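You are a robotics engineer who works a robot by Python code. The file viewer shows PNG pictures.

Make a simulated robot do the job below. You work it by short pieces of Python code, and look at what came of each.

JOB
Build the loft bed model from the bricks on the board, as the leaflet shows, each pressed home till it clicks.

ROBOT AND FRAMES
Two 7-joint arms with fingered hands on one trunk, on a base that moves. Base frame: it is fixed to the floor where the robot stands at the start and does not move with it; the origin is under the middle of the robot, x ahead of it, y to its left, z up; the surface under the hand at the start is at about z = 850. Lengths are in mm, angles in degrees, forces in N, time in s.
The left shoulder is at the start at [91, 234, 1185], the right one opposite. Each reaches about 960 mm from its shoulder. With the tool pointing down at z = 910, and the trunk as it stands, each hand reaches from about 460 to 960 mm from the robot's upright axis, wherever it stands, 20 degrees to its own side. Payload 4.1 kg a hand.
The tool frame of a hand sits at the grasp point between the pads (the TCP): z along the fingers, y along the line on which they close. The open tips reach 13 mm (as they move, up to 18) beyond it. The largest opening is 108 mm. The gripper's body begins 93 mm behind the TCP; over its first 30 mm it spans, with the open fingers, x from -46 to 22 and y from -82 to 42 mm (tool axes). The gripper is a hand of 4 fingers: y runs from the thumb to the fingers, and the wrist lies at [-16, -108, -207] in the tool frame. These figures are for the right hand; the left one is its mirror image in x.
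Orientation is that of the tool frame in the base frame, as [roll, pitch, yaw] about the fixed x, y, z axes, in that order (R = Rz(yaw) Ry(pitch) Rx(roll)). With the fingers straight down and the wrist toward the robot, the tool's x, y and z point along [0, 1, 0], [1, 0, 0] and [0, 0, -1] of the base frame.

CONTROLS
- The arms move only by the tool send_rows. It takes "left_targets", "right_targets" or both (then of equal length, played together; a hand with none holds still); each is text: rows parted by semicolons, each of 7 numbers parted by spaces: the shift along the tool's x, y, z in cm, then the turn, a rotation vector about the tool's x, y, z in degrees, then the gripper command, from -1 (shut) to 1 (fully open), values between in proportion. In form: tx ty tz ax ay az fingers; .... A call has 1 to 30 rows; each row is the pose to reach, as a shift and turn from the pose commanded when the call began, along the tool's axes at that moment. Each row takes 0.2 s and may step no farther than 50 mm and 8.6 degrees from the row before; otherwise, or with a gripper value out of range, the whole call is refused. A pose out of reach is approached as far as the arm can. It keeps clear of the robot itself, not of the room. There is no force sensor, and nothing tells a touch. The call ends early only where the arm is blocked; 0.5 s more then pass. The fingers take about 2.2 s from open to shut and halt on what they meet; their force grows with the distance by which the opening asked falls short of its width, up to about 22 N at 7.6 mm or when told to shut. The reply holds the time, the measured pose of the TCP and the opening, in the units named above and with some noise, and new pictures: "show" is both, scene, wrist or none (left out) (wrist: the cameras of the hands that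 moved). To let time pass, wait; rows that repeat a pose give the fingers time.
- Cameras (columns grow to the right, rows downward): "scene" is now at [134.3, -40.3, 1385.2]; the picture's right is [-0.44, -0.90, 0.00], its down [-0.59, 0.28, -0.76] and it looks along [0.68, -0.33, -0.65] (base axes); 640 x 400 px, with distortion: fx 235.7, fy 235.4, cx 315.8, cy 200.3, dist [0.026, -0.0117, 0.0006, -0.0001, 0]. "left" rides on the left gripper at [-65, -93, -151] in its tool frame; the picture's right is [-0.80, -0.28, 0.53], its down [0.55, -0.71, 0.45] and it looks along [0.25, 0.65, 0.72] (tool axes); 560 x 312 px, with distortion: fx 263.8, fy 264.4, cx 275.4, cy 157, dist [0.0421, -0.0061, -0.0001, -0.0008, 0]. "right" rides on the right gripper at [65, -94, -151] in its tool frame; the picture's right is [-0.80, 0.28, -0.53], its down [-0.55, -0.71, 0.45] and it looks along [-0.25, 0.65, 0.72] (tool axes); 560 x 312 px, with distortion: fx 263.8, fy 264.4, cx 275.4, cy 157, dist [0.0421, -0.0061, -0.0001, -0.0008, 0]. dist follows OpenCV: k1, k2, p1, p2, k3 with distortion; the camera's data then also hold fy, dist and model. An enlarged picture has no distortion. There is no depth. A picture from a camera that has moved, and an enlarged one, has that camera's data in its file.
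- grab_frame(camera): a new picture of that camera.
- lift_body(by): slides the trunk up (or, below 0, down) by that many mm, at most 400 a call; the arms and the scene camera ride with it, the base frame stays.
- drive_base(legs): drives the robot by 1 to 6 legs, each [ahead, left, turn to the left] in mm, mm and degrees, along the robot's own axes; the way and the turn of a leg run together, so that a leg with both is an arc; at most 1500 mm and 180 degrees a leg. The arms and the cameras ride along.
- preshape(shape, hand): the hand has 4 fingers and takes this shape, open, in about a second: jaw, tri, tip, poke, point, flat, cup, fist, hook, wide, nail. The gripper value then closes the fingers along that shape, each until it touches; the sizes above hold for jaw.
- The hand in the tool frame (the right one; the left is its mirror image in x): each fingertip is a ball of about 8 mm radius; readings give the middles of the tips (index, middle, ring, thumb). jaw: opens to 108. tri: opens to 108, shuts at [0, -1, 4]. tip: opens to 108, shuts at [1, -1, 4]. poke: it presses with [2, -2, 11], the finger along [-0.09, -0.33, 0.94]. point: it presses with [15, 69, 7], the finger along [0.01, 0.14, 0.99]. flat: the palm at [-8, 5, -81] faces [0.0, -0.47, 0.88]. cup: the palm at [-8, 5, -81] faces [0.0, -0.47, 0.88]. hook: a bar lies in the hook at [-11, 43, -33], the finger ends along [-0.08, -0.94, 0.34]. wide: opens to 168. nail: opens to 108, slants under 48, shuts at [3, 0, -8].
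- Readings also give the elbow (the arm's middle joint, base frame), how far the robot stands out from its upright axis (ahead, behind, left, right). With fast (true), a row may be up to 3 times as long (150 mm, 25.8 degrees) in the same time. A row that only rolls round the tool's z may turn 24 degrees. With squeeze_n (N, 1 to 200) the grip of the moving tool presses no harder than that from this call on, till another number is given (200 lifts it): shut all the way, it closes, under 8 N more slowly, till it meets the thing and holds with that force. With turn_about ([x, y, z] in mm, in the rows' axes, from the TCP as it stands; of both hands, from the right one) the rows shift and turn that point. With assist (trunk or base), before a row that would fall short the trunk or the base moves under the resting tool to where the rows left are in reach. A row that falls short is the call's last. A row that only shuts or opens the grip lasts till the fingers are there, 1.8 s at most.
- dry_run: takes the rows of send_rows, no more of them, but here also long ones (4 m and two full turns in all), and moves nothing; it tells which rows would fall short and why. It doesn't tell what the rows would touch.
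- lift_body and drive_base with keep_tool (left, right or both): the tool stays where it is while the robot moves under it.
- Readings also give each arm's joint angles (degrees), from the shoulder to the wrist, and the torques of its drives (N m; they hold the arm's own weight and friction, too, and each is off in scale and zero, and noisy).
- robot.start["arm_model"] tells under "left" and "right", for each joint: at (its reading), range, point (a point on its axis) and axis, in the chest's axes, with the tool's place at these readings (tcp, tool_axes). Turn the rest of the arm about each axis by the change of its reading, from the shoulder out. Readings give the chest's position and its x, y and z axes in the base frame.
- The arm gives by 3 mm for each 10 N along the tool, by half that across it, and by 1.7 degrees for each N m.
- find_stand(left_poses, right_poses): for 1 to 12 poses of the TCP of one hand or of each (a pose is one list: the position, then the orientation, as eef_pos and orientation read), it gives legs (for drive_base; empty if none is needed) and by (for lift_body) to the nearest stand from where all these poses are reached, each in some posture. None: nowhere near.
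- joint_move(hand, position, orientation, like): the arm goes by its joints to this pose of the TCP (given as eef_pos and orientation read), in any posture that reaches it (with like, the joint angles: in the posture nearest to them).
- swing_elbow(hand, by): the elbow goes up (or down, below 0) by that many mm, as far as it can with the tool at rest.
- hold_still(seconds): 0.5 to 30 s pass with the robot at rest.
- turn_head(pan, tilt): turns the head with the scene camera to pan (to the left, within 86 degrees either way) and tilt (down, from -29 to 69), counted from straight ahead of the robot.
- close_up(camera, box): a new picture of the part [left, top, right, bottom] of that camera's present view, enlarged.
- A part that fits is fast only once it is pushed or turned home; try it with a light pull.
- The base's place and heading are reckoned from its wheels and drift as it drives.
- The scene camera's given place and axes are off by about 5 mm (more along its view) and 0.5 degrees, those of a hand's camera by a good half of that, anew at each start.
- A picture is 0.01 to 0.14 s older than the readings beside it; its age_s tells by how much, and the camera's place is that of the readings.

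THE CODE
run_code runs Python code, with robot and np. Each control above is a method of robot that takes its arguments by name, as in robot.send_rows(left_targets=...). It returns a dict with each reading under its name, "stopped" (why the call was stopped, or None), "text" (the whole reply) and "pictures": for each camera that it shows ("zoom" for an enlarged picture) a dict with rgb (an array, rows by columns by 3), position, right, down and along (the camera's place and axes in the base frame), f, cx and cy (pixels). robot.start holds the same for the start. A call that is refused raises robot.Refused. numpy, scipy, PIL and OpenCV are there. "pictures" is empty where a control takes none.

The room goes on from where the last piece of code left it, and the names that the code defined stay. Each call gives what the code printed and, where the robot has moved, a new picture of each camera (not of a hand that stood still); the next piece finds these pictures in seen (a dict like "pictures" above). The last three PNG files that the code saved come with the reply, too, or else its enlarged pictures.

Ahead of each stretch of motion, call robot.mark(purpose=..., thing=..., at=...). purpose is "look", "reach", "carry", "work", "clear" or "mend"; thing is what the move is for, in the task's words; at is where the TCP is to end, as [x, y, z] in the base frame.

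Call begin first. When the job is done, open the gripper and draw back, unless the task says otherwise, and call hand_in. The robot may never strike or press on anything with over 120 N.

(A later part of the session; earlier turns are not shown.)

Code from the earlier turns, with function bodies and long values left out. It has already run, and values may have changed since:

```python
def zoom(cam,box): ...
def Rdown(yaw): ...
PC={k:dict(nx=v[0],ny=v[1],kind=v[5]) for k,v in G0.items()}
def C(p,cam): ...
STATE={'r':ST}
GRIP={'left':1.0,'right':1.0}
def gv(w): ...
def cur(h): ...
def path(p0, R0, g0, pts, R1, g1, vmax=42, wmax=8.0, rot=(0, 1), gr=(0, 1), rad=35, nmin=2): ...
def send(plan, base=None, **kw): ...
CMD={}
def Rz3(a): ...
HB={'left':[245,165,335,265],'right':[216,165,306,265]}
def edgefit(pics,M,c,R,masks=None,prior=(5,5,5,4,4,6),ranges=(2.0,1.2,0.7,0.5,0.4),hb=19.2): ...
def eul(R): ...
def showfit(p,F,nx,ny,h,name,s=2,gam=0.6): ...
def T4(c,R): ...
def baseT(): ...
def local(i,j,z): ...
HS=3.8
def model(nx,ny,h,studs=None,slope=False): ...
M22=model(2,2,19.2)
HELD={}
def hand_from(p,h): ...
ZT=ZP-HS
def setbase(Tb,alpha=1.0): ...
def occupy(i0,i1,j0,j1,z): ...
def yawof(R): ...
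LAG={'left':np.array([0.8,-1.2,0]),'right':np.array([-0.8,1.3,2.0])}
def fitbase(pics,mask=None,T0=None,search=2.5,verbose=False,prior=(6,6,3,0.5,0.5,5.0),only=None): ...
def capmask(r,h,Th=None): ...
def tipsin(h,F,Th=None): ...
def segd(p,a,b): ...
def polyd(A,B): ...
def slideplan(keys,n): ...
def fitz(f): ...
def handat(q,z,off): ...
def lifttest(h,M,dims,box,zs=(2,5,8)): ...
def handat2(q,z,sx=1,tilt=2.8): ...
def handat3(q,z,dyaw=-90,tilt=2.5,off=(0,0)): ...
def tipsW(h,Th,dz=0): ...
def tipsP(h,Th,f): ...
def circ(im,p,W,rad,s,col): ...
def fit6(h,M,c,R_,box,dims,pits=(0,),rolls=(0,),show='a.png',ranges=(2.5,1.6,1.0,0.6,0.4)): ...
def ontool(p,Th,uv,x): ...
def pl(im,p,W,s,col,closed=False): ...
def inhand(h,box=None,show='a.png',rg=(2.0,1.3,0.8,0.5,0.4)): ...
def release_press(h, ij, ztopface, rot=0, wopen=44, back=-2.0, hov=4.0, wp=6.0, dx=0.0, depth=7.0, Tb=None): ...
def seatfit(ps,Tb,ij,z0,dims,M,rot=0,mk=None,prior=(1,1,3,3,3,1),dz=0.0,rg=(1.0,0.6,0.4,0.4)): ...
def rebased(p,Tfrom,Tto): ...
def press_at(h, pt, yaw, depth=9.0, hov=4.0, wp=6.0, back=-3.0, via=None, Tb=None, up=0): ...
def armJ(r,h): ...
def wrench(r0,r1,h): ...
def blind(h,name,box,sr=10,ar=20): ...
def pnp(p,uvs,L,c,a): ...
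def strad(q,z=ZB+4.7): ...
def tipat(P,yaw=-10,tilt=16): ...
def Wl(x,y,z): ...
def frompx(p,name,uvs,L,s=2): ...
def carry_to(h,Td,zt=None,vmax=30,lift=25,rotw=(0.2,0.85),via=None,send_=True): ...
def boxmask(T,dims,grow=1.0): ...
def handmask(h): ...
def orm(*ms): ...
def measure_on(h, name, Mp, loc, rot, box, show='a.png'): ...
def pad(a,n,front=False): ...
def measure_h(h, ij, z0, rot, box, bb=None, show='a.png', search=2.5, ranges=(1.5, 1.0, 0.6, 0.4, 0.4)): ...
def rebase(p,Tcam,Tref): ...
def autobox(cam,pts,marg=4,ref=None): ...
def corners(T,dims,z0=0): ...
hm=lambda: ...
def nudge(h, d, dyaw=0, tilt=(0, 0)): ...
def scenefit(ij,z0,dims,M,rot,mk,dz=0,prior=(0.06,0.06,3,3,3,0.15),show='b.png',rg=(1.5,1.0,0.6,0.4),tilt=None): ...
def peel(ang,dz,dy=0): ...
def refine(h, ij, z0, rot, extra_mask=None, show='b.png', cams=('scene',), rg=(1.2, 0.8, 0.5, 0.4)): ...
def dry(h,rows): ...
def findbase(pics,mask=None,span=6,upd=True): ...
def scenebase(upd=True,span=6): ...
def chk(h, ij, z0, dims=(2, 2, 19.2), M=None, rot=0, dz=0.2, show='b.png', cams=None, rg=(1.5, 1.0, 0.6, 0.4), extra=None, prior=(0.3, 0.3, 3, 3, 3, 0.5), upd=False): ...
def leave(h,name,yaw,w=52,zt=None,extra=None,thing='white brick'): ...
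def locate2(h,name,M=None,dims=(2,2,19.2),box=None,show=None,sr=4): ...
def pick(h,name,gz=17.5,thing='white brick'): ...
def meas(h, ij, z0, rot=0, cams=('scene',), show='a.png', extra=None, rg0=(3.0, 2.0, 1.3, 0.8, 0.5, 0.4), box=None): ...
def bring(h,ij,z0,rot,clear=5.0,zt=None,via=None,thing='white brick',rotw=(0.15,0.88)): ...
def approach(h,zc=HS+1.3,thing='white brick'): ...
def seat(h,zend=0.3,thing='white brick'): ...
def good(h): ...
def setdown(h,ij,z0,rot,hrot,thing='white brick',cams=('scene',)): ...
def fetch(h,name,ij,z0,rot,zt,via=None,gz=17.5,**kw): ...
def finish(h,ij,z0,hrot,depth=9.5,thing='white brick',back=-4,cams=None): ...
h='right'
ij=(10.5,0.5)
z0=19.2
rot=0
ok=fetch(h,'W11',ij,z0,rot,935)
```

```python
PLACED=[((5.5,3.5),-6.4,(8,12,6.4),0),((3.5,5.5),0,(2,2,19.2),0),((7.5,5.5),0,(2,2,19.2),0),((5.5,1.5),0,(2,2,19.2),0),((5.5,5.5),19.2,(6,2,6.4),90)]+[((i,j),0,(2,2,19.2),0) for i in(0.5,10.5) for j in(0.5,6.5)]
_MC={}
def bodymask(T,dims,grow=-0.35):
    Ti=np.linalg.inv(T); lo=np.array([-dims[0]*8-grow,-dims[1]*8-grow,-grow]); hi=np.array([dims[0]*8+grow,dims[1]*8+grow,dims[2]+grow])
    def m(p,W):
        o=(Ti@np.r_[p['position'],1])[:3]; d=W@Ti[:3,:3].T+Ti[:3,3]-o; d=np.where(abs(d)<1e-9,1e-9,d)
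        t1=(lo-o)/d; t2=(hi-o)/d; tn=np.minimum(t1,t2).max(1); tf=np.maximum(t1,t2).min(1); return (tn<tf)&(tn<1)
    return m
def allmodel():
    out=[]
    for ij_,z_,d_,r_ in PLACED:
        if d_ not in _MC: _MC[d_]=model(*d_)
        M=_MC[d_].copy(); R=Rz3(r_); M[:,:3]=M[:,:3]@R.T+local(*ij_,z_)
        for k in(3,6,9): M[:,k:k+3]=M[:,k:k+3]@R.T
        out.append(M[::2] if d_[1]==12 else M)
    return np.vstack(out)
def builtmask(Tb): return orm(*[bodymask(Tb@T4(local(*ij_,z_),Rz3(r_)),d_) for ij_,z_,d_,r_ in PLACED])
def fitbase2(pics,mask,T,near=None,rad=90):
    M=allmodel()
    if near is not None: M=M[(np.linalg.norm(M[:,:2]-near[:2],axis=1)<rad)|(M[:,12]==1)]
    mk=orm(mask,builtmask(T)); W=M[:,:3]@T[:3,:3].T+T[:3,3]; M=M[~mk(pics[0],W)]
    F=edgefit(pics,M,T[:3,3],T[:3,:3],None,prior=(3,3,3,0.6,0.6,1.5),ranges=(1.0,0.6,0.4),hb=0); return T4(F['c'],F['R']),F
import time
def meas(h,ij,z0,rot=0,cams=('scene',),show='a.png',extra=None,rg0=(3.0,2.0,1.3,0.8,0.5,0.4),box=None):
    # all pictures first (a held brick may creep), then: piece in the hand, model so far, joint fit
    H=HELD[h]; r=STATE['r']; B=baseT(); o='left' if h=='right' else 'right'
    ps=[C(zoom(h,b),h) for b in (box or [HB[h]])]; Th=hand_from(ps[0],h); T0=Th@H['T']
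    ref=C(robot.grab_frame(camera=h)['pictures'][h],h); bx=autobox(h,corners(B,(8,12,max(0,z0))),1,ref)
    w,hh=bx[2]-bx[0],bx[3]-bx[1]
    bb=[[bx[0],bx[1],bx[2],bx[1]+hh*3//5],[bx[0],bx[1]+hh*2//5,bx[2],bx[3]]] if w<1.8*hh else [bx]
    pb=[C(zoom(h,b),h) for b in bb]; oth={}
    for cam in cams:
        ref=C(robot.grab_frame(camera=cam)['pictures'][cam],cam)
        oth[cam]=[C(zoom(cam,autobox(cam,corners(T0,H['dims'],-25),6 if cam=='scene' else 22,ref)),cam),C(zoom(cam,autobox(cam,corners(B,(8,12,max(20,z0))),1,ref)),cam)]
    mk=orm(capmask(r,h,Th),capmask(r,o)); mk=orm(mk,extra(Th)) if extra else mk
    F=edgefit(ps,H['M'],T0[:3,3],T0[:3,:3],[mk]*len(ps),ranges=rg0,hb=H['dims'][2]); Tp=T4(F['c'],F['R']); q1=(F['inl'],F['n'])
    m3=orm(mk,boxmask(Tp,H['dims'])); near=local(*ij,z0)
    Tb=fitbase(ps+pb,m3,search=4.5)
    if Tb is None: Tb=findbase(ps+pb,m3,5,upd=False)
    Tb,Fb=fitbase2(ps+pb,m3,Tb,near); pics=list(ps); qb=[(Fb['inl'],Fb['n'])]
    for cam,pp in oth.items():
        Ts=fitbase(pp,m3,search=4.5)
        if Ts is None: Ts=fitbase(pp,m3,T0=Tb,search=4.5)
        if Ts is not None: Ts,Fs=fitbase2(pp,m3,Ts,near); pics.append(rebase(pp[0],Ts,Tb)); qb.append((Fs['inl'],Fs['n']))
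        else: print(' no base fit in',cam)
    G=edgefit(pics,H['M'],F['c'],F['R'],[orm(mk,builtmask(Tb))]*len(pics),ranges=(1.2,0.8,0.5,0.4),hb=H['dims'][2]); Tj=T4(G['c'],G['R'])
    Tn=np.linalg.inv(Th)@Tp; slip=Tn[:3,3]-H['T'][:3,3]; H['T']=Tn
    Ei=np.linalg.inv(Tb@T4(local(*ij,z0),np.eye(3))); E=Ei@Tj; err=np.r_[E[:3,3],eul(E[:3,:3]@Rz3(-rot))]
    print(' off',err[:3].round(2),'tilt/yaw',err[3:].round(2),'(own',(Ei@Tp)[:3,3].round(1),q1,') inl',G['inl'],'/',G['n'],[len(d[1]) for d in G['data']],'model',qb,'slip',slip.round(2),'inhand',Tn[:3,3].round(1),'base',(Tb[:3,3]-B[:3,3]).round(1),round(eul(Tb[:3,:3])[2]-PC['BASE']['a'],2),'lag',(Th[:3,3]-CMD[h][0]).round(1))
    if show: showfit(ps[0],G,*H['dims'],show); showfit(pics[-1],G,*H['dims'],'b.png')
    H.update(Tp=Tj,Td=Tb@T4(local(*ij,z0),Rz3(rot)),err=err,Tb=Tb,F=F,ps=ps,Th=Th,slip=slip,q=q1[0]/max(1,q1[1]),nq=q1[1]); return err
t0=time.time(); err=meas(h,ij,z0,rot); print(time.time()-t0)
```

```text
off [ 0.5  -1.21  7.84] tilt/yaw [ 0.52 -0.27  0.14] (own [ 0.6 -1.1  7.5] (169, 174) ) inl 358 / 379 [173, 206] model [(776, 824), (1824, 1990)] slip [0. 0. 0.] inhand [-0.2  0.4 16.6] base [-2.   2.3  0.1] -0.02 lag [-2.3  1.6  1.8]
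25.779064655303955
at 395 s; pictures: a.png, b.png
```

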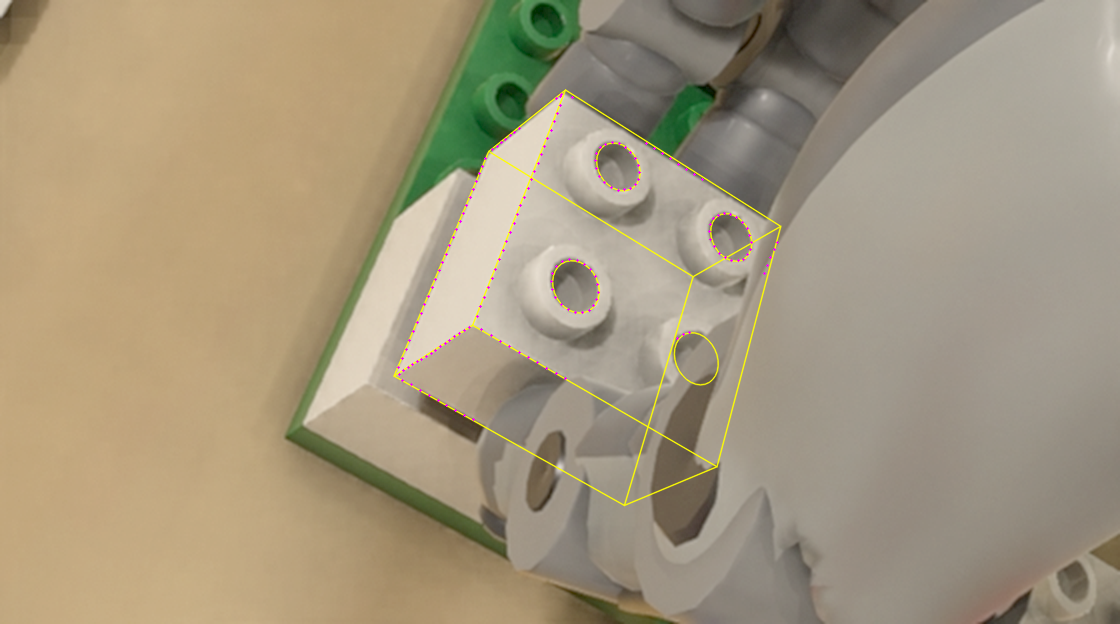

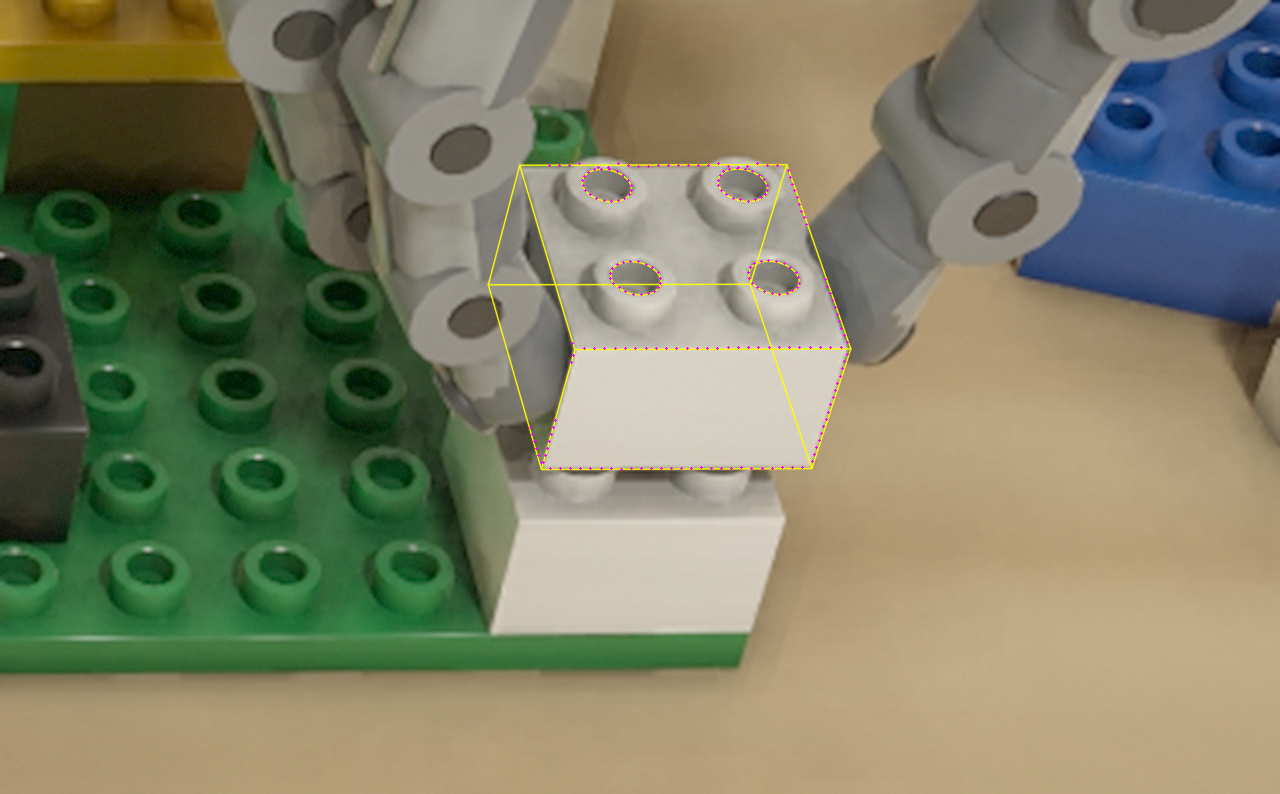

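```python
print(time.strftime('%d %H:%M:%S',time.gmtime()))
def setdown(h,ij,z0,rot,hrot,thing='white brick',cams=('scene',)):
    err=HELD[h]['err']; bias=0 if cams else 0.4
    if np.hypot(*err[:2])>0.9 or abs(err[3:]).max()>1.5 or err[2]>7.5:
        r=approach(h,thing=thing); err=meas(h,ij,z0,rot,show=None,cams=cams)
        if not(good(h) and np.hypot(*err[:2])<1.6): print('check before seating'); return None
    r=seat(h,thing=thing,zend=0.6); err=meas(h,ij,z0,rot,cams=cams)
    if not(err[2]-bias<3.55 and np.hypot(*err[:2])<0.9): print('not engaged?'); return None
    ok=finish(h,ij,z0,hrot,thing=thing,cams=(h,)+tuple(cams))
    if ok: occupy(int(ij[0]-0.5),int(ij[0]+0.5),int(ij[1]-0.5),int(ij[1]+0.5),z0+19.2); PLACED.append((ij,z0,(2,2,19.2),0))
    return ok
ok=setdown(h,ij,z0,rot,90); print(ok); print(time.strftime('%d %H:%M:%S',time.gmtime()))
```

```text
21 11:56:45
right t 395.6 pos [716.7, -599.4, 907.3] ori [179.6, -0.2, 177.2] w 24.9 stopped None
 off [-0.37 -0.26  4.93] tilt/yaw [-0.12 -0.27 -0.31] (own [-0.3 -0.2  4.7] (169, 174) ) inl 362 / 381 [173, 208] model [(737, 794), (1817, 1993)] slip [-0.04  0.03  0.05] inhand [-0.2  0.4 16.6] base [-0.3  1.8 -0.5] -0.12 lag [-1.2  1.   1.2]
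right t 396.9 pos [719.3, -597.9, 906.2] ori [178.9, -0.3, 177.6] w 24.7 stopped None
 off [0.44 0.88 4.14] tilt/yaw [-0.28  0.17  0.59] (own [0.5 0.9 4.1] (164, 171) ) inl 358 / 370 [171, 199] model [(743, 796), (1812, 2010)] slip [ 0.23  0.02 -0.23] inhand [ 0.   0.4 16.4] base [-0.1  2.1 -0.1] -0.11 lag [-0.4  1.7  4.9]
not engaged?
None
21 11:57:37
at 397 s; pictures: scene, right, a.png, b.png
```

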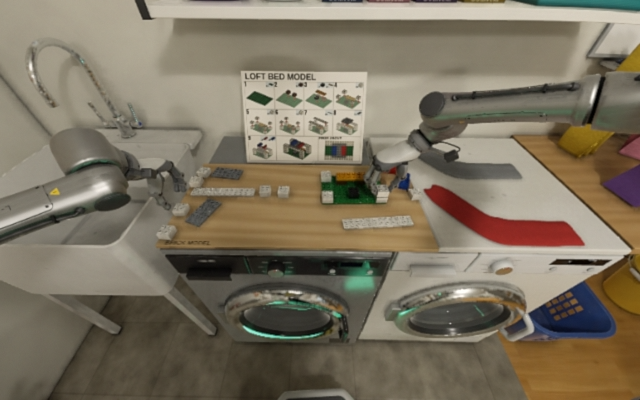

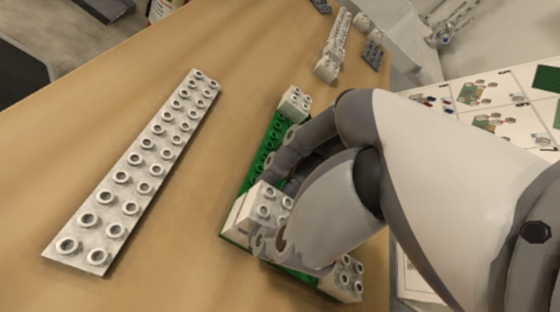

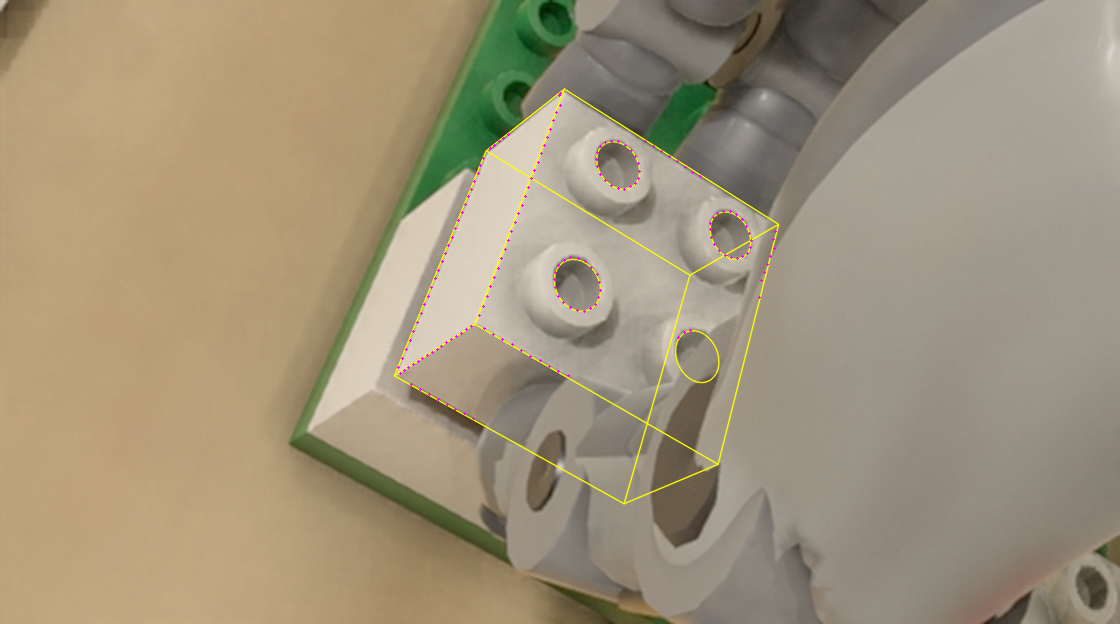

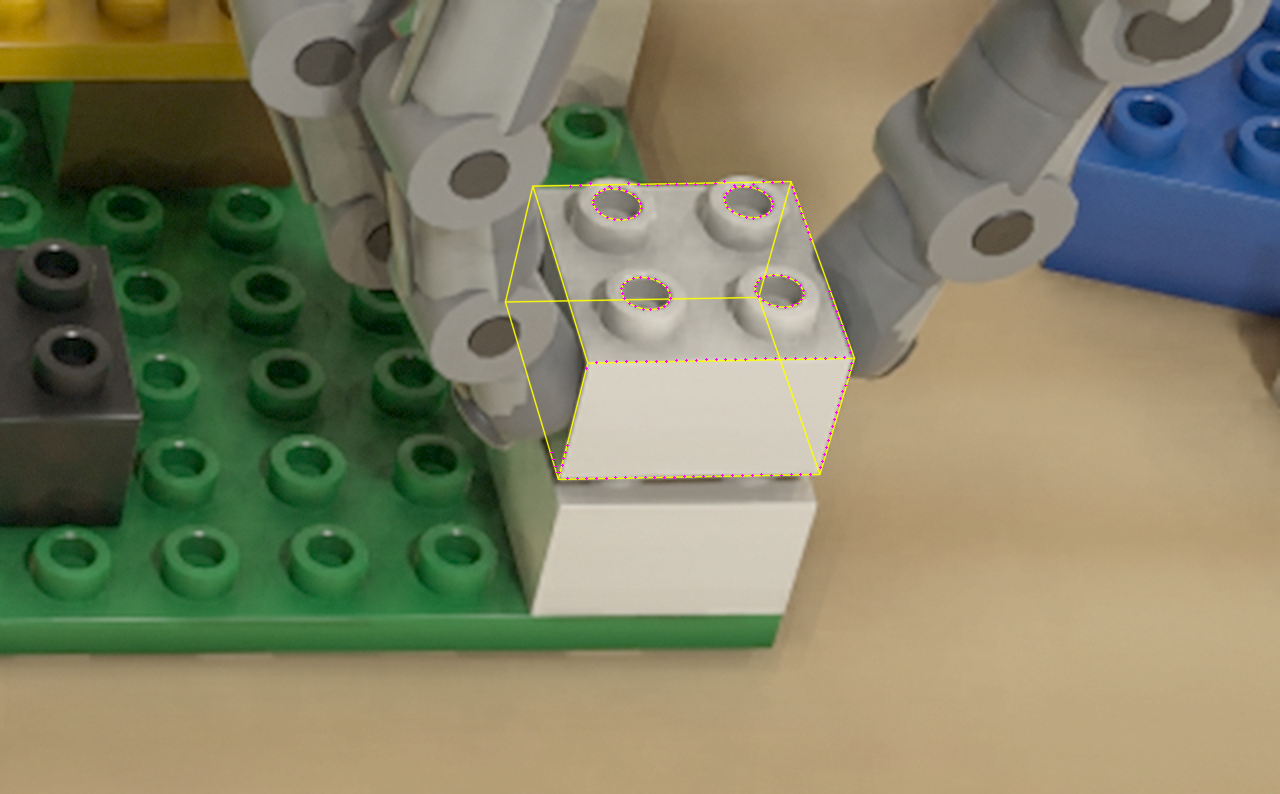

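```python
def slidein(h,up=0.0,down=1.0,thing='white brick'):
    e=HELD[h]['err']; g=GRIP[h]; p0,R0=CMD[h]; p1,R1=nudge(h,[-e[0],-e[1],up],-e[5])
    robot.mark(purpose='work',thing=thing,at=(p1+LAG[h]).tolist())
    rows=([(p0+[0,0,up],R0,g)] if up>0 else [])+[(p1,R1,g),(p1,R1,g),(p1-[0,0,down],R1,g)]
    return send({h:rows},base={h:CMD[h]})
r=slidein(h,2.6,1.2); err=meas(h,ij,z0,rot)
```

```text
right t 398.2 pos [719.1, -598.7, 907.1] ori [179.0, -0.2, 177.1] w 24.8 stopped None
 off [ 0.1  -0.01  3.23] tilt/yaw [0.43 0.23 0.17] (own [0.2 0.1 3.1] (166, 172) ) inl 358 / 375 [172, 203] model [(692, 761), (1832, 2004)] slip [-0.04 -0.14  0.15] inhand [-0.   0.3 16.5] base [-0.9  1.5  0.7] 0.09 lag [-0.9  1.4  3.4]
at 398 s; pictures: scene, a.png, b.png
```

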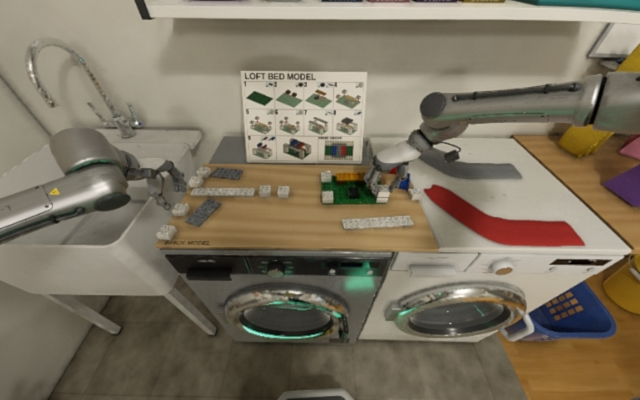

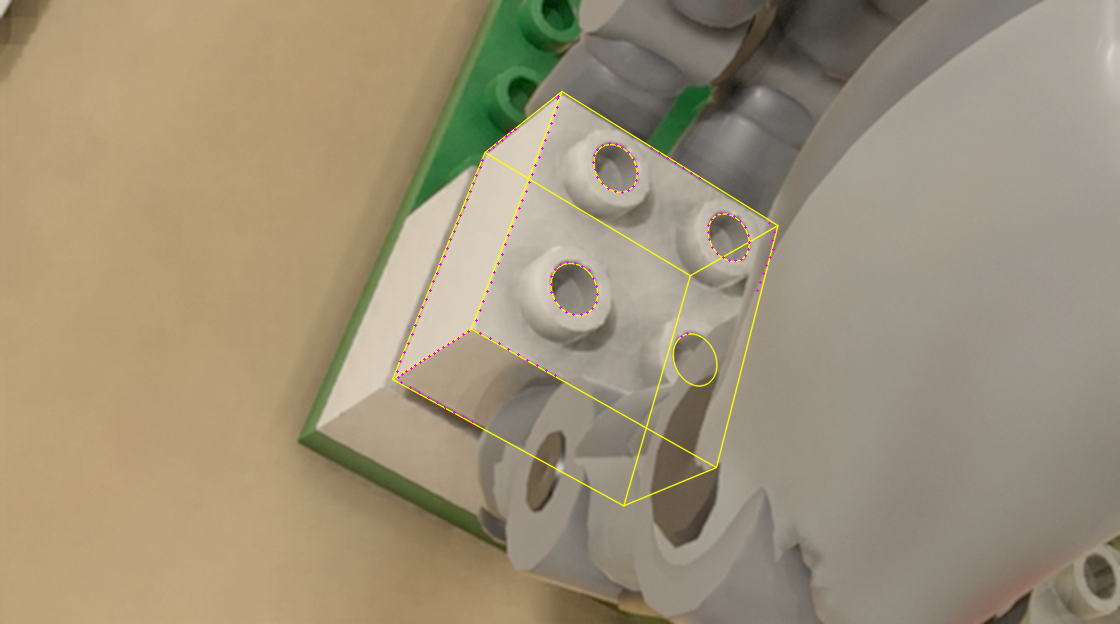

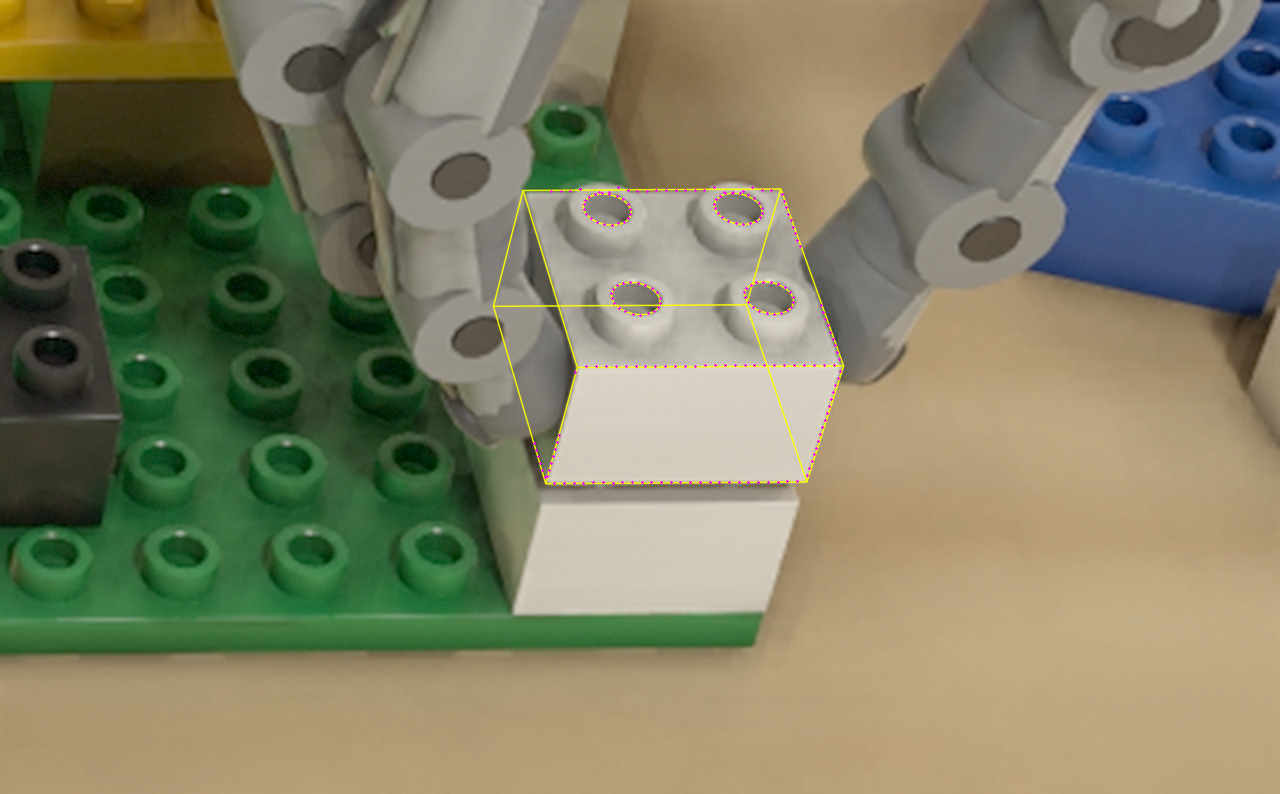

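```python
def release_press(h,ij,ztopface,rot=0,wopen=44,back=-4.0,hov=4.0,wp=6.0,dx=0.0,depth=9.5,Tb=None,push=0.0,sq=10):
    # let go, rise, close the fingertips over the piece and press, in one flowing call
    p0,R0=CMD[h]; Tb=HELD[h]['Tb'] if Tb is None else Tb; lag=np.array(LAG[h],float); g0=GRIP[h]
    Rb=Rdown(eul(Tb[:3,:3])[2]+rot); c=Tb[:3,:3]@local(*ij,ztopface+2+HS+13.5+hov)+Tb[:3,3]; ph=c+Rb@[dx,back,0]-lag
    g=gv(wopen); pr=p0+[0,0,max(0,min(3,cur(h)[0][2]-p0[2]-lag[2]))]
    rows=[(p0-[0,0,push],R0,g0)] if push>0 else []
    rows+=[(pr,R0,g0),(pr,R0,g)] if (pr[2]>p0[2]+1 or push>0) else [(pr,R0,g)]
    rows+=path(pr,R0,g,[np.r_[pr[:2],ph[2]-8],ph],Rb,g,vmax=14,rad=6,rot=(0.3,1))
    rows+=[(ph,Rb,gv(wp))]
    pd=np.r_[ph[:2],Tb[2,3]+ztopface+HS+12.0-depth-lag[2]]
    rows+=path(ph,Rb,gv(wp),[pd],Rb,gv(wp),vmax=6)
    r=send({h:rows},base={h:CMD[h]},squeeze_n=sq); print(r[h+'_fingertips'],'force ~',round((r[h+'_eef_pos'][2]-pd[2]-lag[2])/0.3)); return r
def finish(h,ij,z0,hrot,depth=9.5,thing='white brick',back=-4,cams=None,push=0.0):
    Tb=HELD[h]['Tb'].copy(); Tb[2,3]=ZT; setbase(Tb); r0=STATE['r']
    robot.mark(purpose='work',thing=thing,at=((Tb@np.r_[local(*ij,z0+19.2+HS+11),1])[:3]).tolist())
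    r=release_press(h,ij,z0+19.2,rot=hrot,depth=depth,back=back,Tb=Tb,push=push)
    F,Tc=chk(h,ij,z0,prior=(0.08,0.08,3,3,3,0.3),cams=cams); B=baseT(); E=np.linalg.inv(B@T4(local(*ij,z0),np.eye(3)))@T4(F['c'],F['R']); e=np.r_[E[:3,3],eul(E[:3,:3])]
    ok=bool(e[2]+16*np.radians(abs(e[3:5]).sum())<0.4 and F['inl']>80)
    if ok: occupy(int(ij[0]-0.5),int(ij[0]+0.5),int(ij[1]-0.5),int(ij[1]+0.5),z0+19.2); PLACED.append((ij,z0,(2,2,19.2),0))
    return ok
def chk(h,ij,z0,dims=(2,2,19.2),M=None,rot=0,dz=0.0,show='b.png',cams=None,rg=(1.5,1.0,0.6,0.4),extra=None,prior=(0.08,0.08,3,3,3,0.3),upd=False):
    # seat of a placed piece, from the scene camera and a hand's camera together
    M=M22 if M is None else M; r=STATE['r']; mk=orm(capmask(r,'left'),capmask(r,'right')); mk=orm(mk,extra) if extra else mk
    B=baseT(); T0=B@T4(local(*ij,z0+dz),Rz3(rot)); pics=[]; Tc={}; PP={}
    for cam in (cams or (h,'scene')):
        ref=C(robot.grab_frame(camera=cam)['pictures'][cam],cam)
        PP[cam]=[C(zoom(cam,autobox(cam,corners(T0,dims,-15),7 if cam=='scene' else 20,ref)),cam),C(zoom(cam,autobox(cam,corners(B,(8,12,max(20,z0))),1,ref)),cam)]
    for cam,pp in PP.items():
        m3=orm(mk,boxmask(T0,dims)); T=fitbase(pp,m3,search=4.5)
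        if T is None: print(' no base fit in',cam); continue
        T,_=fitbase2(pp,m3,T,local(*ij,z0)); Tc[cam]=T; pics.append(rebase(pp[0],T,B))
    F=seatfit(pics,B,ij,z0,dims,M,rot,orm(mk,builtmask(B)) if not any(q[0]==ij and q[1]==z0 for q in PLACED) else mk,prior=prior,dz=dz,rg=rg)
    print('  base moved',{c:((T[:3,3]-B[:3,3]).round(1).tolist(),float(round(eul(T[:3,:3])[2]-PC['BASE']['a'],2))) for c,T in Tc.items()})
    if show: showfit(pics[0],F,*dims,show)
    if upd and Tc: setbase(Tc.get('scene',list(Tc.values())[0]))
    return F,Tc
def setdown(h,ij,z0,rot,hrot,thing='white brick',cams=('scene',)):
    err=HELD[h]['err']; bias=0 if cams else 0.3
    if np.hypot(*err[:2])>0.9 or abs(err[3:]).max()>1.5 or err[2]>7.5:
        r=approach(h,thing=thing); err=meas(h,ij,z0,rot,show=None,cams=cams)
        if not(good(h) and np.hypot(*err[:2])<1.8): print('check before seating'); return None
    r=seat(h,thing=thing,zend=2.2); err=meas(h,ij,z0,rot,cams=cams)
    for k in range(2):
        if err[2]-bias<3.6 and np.hypot(*err[:2])<0.6: break
        if not good(h) or np.hypot(*err[:2])>2: print('look'); return None
        r=slidein(h,0.5 if k==0 else 1.0,0.8,thing); err=meas(h,ij,z0,rot,cams=cams)
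    else:
        if not(err[2]-bias<3.6 and np.hypot(*err[:2])<0.6): print('not engaged?'); return None
    return finish(h,ij,z0,hrot,thing=thing,cams=(h,)+tuple(cams),push=1.5)
ok=finish(h,ij,z0,90,push=1.0); print(ok)
```

```text
right t 402.9 pos [718.6, -599.8, 922.9] ori [179.6, -0.2, 178.4] w 5.3 stopped None
[[9.0, 6.7, 3.3], [-10.0, 8.6, 4.1], [-27.7, -7.4, -60.3], [0.1, -11.2, 4.0]] force ~ 35
 seat (10.5, 0.5) [ 0.06 -0.08 -0.13] tilt/yaw [0.09 0.28 0.11] inl 220 / 279 sd [0.04 0.04 0.06 0.12 0.16 0.08]
  base moved {'right': ([-1.1, 0.2, 0.2], 0.22), 'scene': ([1.2, -2.3, 0.2], 0.1)}
True
at 403 s; pictures: scene, right, b.png
```

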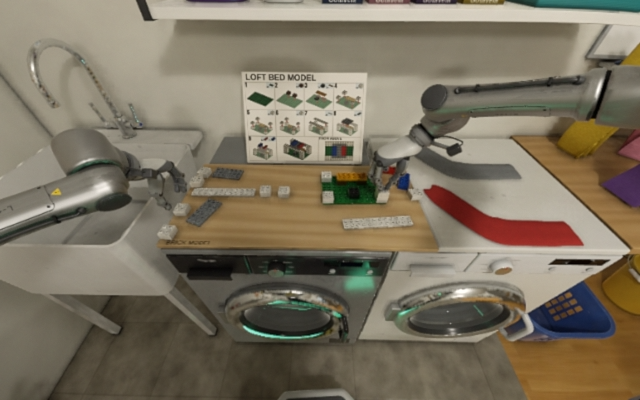

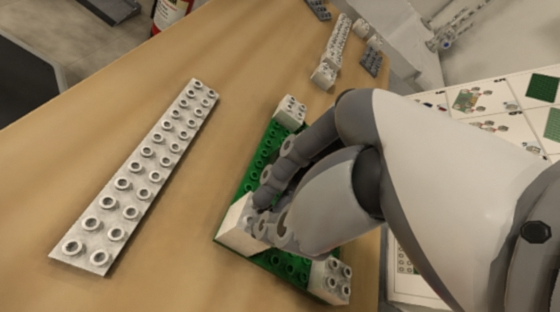

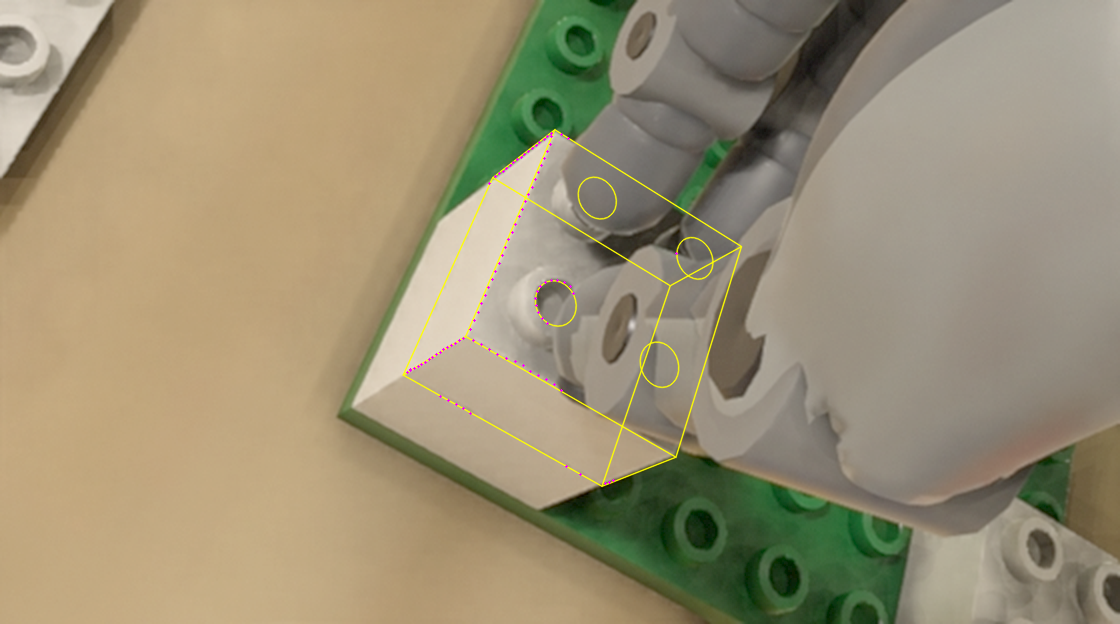

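```python
r=leave('right','W9',PC['W9']['a']+90,zt=948); T,s2=scenebase()
h='left'; ij=(0.5,6.5); z0=19.2; rot=0
ok=fetch(h,'W3',ij,z0,rot,940); print(ok)
```

```text
right t 404.6 pos [731.9, -708.8, 922.9] ori [180.0, -0.3, -174.1] w 42.8 stopped None
 base 77 [ 769.  -522.5  868.4] [ 0.01 -0.   -1.52] moved [ 0.5 -2.4  0.7]
 locate W3 [ 0.15 -0.06 -0.03  4.    0.06  0.71] lag [-0.4 -1.2 -1.4] read [-0.4 -0.5 -1. ]
  free fit [ 0.49  0.36 -0.73  0.21] 237 / 254
left t 407.6 pos [695.5, -20.1, 879.0] ori [-179.9, -0.3, 86.8] w 23.7 stopped None
[[-10.1, 19.8, 3.5], [10.2, 19.9, 3.7], [27.1, -8.2, -65.7], [1.0, -21.8, 2.2]]
 gripped: z 1.16 tilt [1.4 0.1 0. ] inhand [ 0.5  0.3 17.5] inl 164 / 175 lag [ 0.6 -2.6  0.2]
 in-hand tilt [-178.8   -0.    90. ]
left t 412.3 pos [819.4, -446.2, 911.3] ori [179.8, 1.1, 88.1] w 23.4 stopped None
 off [ 0.49 -2.35  6.82] tilt/yaw [-0.89  0.63 -1.17] (own [ 0.4 -2.4  6.9] (158, 177) ) inl 198 / 233 [177, 56] model [(1828, 1960), (2100, 2343)] slip [-0.41 -0.02  1.24] inhand [ 0.1  0.3 17.6] base [ 0.5 -0.6  0.6] -0.04 lag [ 0.3 -3.4  0.3]
True
at 412 s; pictures: scene, right, left, a.png, b.png
```

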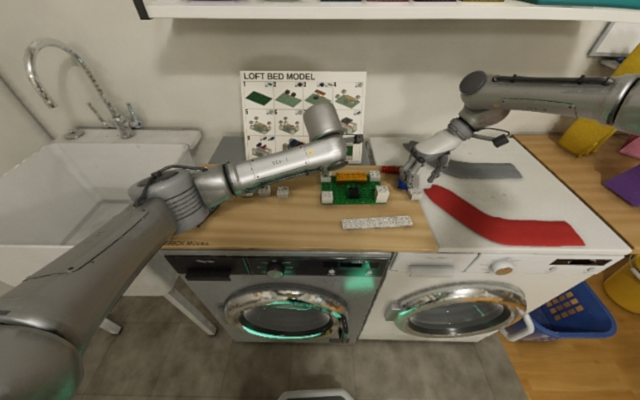

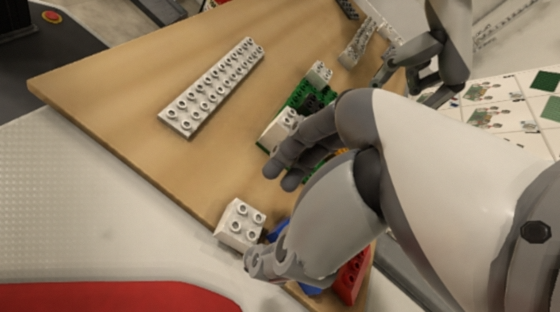

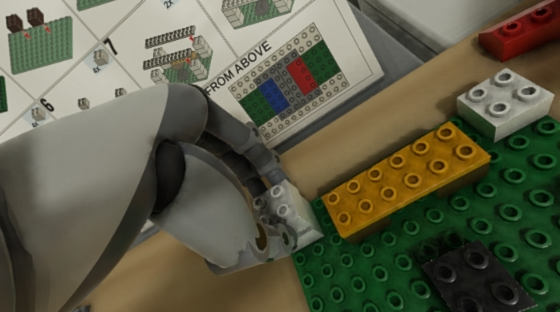

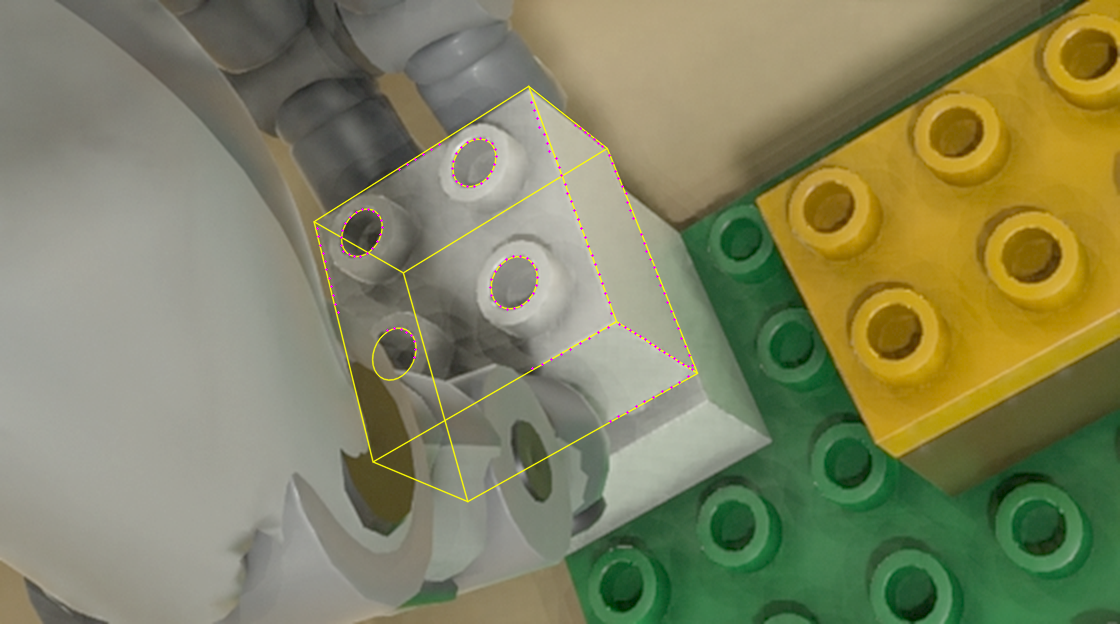

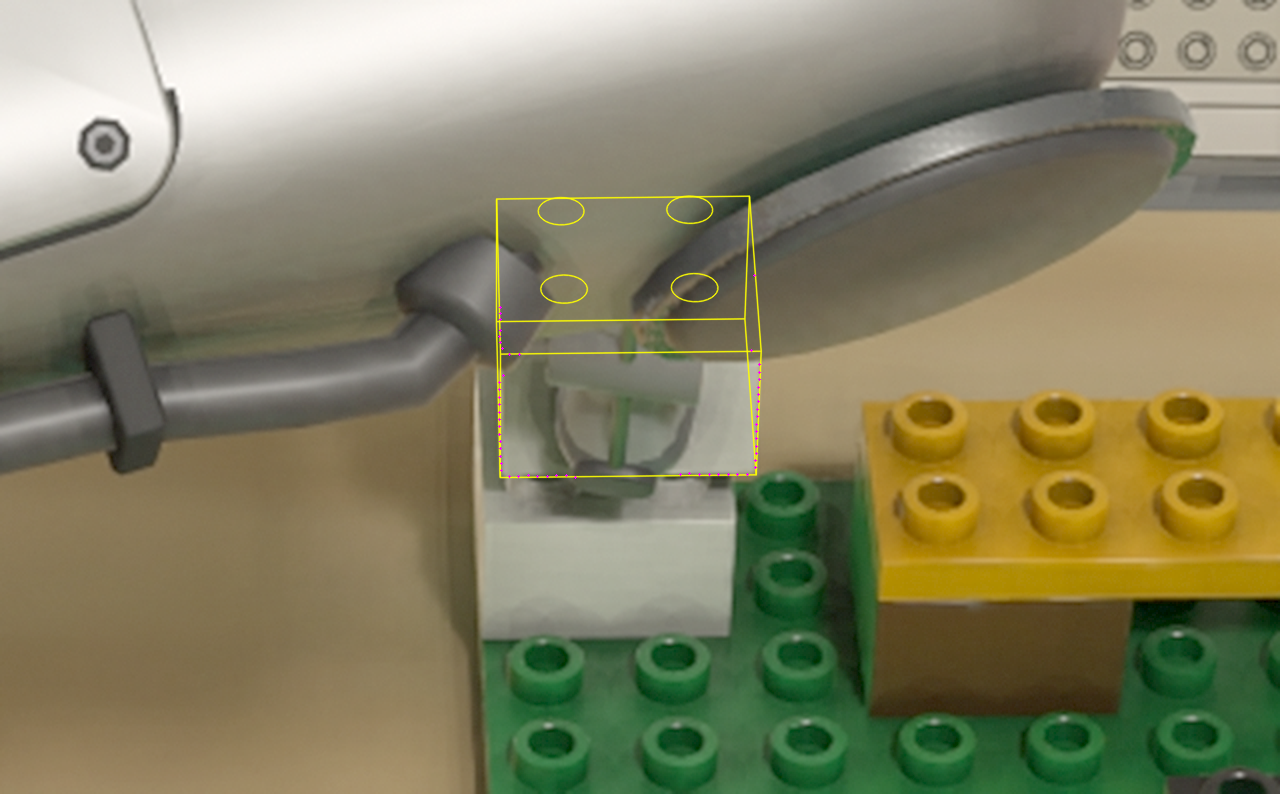

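```python
ok=setdown(h,ij,z0,rot,0); print(ok)
```

```text
left t 413.7 pos [818.1, -442.6, 910.0] ori [179.4, 0.7, 89.5] w 23.4 stopped None
 off [-1.13  0.81  5.18] tilt/yaw [-0.27 -0.02  0.36] (own [-1.   0.9  5. ] (160, 176) ) inl 213 / 237 [176, 61] model [(1834, 1990), (2083, 2298)] slip [0.14 0.04 0.15] inhand [ 0.2  0.3 17.7] base [ 1.  -0.1  0.4] -0.05 lag [-0.1 -1.9  0.1]
left t 415.0 pos [819.4, -442.1, 908.6] ori [179.3, 0.1, 89.5] w 23.5 stopped None
 off [0.05 0.09 3.39] tilt/yaw [0.26 0.01 0.19] (own [0.1 0.1 3.4] (159, 177) ) inl 217 / 241 [177, 64] model [(1755, 1886), (2059, 2275)] slip [-0.02  0.01 -0.1 ] inhand [ 0.2  0.3 17.6] base [0.7 0.8 0.1] 0.08 lag [-0.5 -0.9  0.9]
left t 419.7 pos [817.2, -441.9, 922.5] ori [179.2, 0.1, 88.7] w 4.7 stopped None
[[-8.5, 7.1, 2.5], [8.6, 9.2, 2.8], [26.3, -8.1, -60.1], [0.0, -12.0, 4.3]] force ~ 33
 seat (0.5, 6.5) [-0.05 -0.02  0.  ] tilt/yaw [ 0.18 -0.03 -0.07] inl 221 / 241 sd [0.06 0.04 0.08 0.13 0.19 0.09]
  base moved {'left': ([-0.3, 1.3, 0.2], 0.08), 'scene': ([0.3, -0.2, -0.2], 0.04)}
True
at 420 s; pictures: scene, left, a.png, b.png
```

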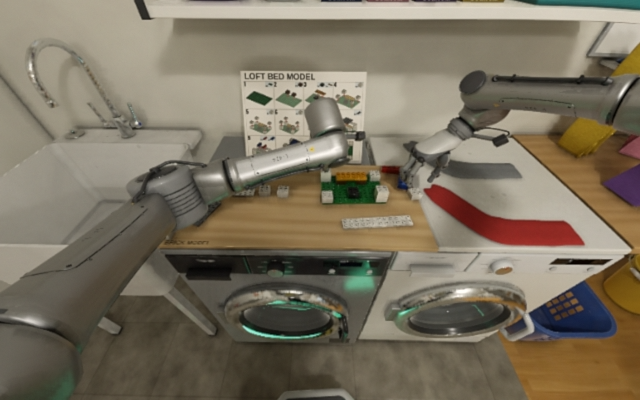

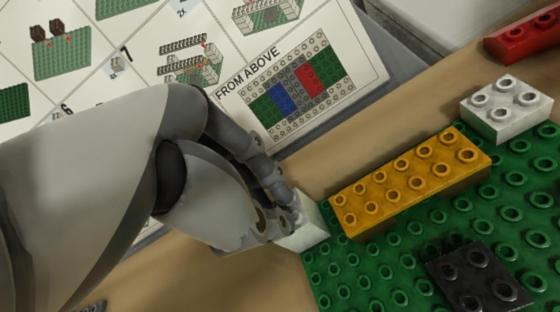

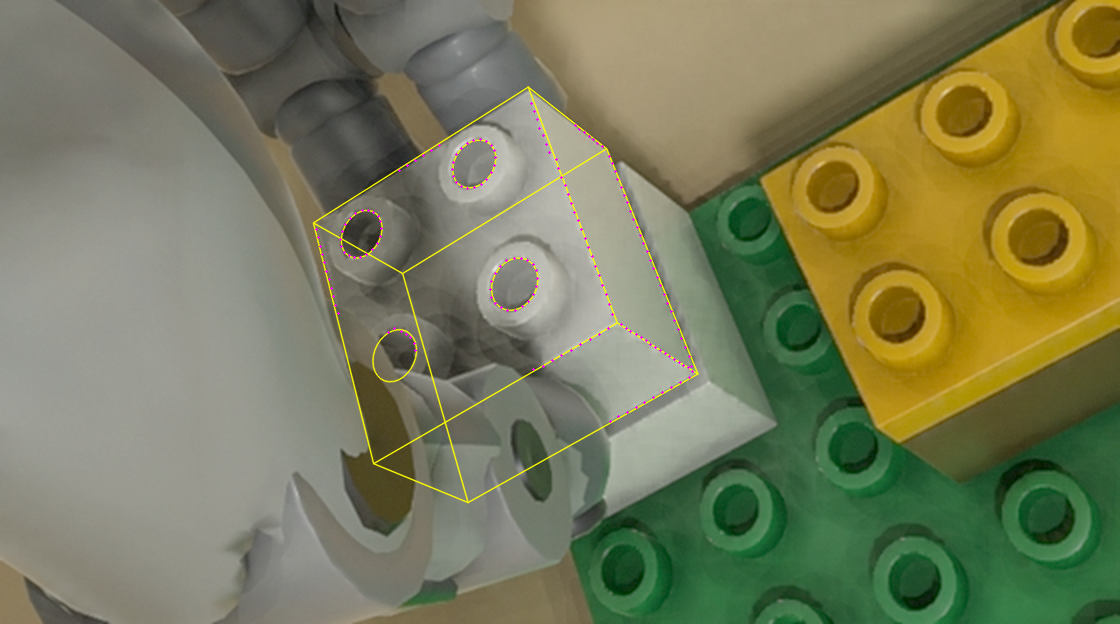

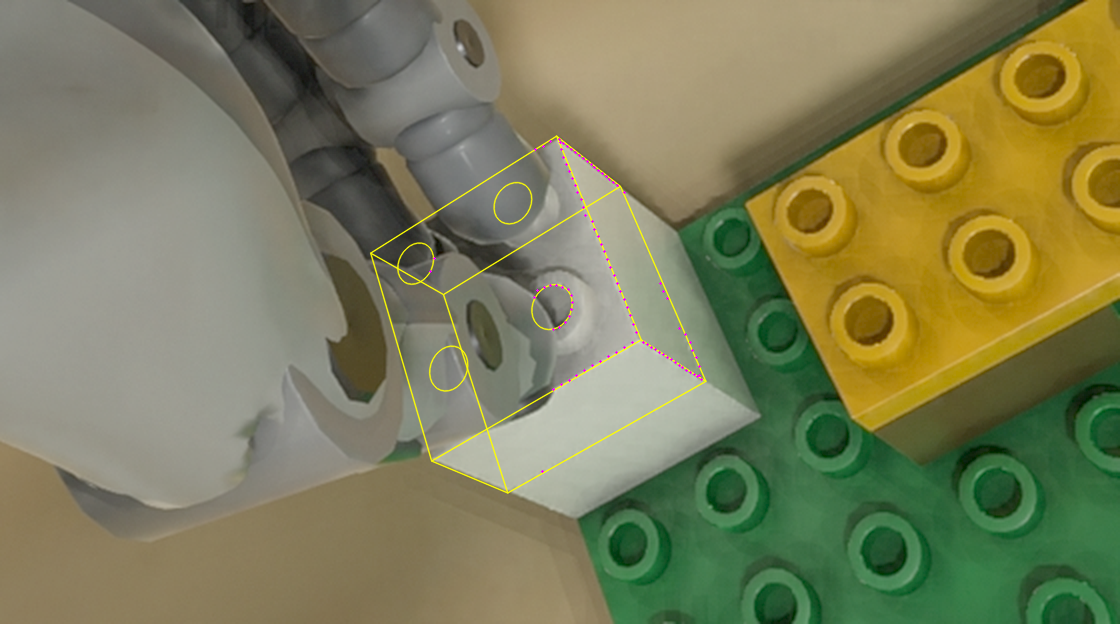

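```python
r=leave('left','W4',PC['W4']['a'],zt=952); T,s2=scenebase()
h='right'; ij=(10.5,6.5); z0=19.2; rot=-90
ok=fetch(h,'W9',ij,z0,rot,940,rotw=(0.2,0.92)); print(ok)
```

```text
left t 424.3 pos [616.3, -11.8, 921.9] ori [-179.9, 0.1, 81.6] w 50.9 stopped None
 base 77 [ 769.3 -522.1  868.4] [ 0.01  0.01 -1.44] moved [-0.5 -0.3  0.6]
 locate W9 [-0.03  2.42  0.12  4.    0.05  0.68] lag [-0.3  1.6  2.5] read [-0.9  1.2  1.3]
  free fit [ 0.04 -0.29  0.2   0.13] 238 / 252
right t 427.3 pos [730.0, -708.9, 878.1] ori [-179.9, 0.2, -174.2] w 25.4 stopped None
[[9.8, 21.3, 3.5], [-10.1, 21.1, 3.8], [-26.9, -7.0, -64.7], [-0.8, -21.4, 3.8]]
 gripped: z 0.05 tilt [-0.4 -0.7 -0.9] inhand [-1.   0.7 17.4] inl 154 / 164 lag [-0.4  1.6  2.3]
 in-hand tilt [ 179.6    0.5 -179.3]
right t 433.2 pos [814.8, -601.7, 911.4] ori [179.8, -0.6, 89.5] w 24.7 stopped None
 off [0.32 0.85 7.35] tilt/yaw [0.33 0.7  0.69] (own [0.4 0.8 7.3] (148, 165) ) inl 276 / 301 [164, 137] model [(1733, 1818), (2090, 2327)] slip [ 0.32 -0.05  1.14] inhand [-0.6  0.7 17.4] base [ 0.8 -0.3  0.5] -0.09 lag [0.2 0.7 2.2]
True
at 433 s; pictures: scene, right, left, a.png, b.png
```

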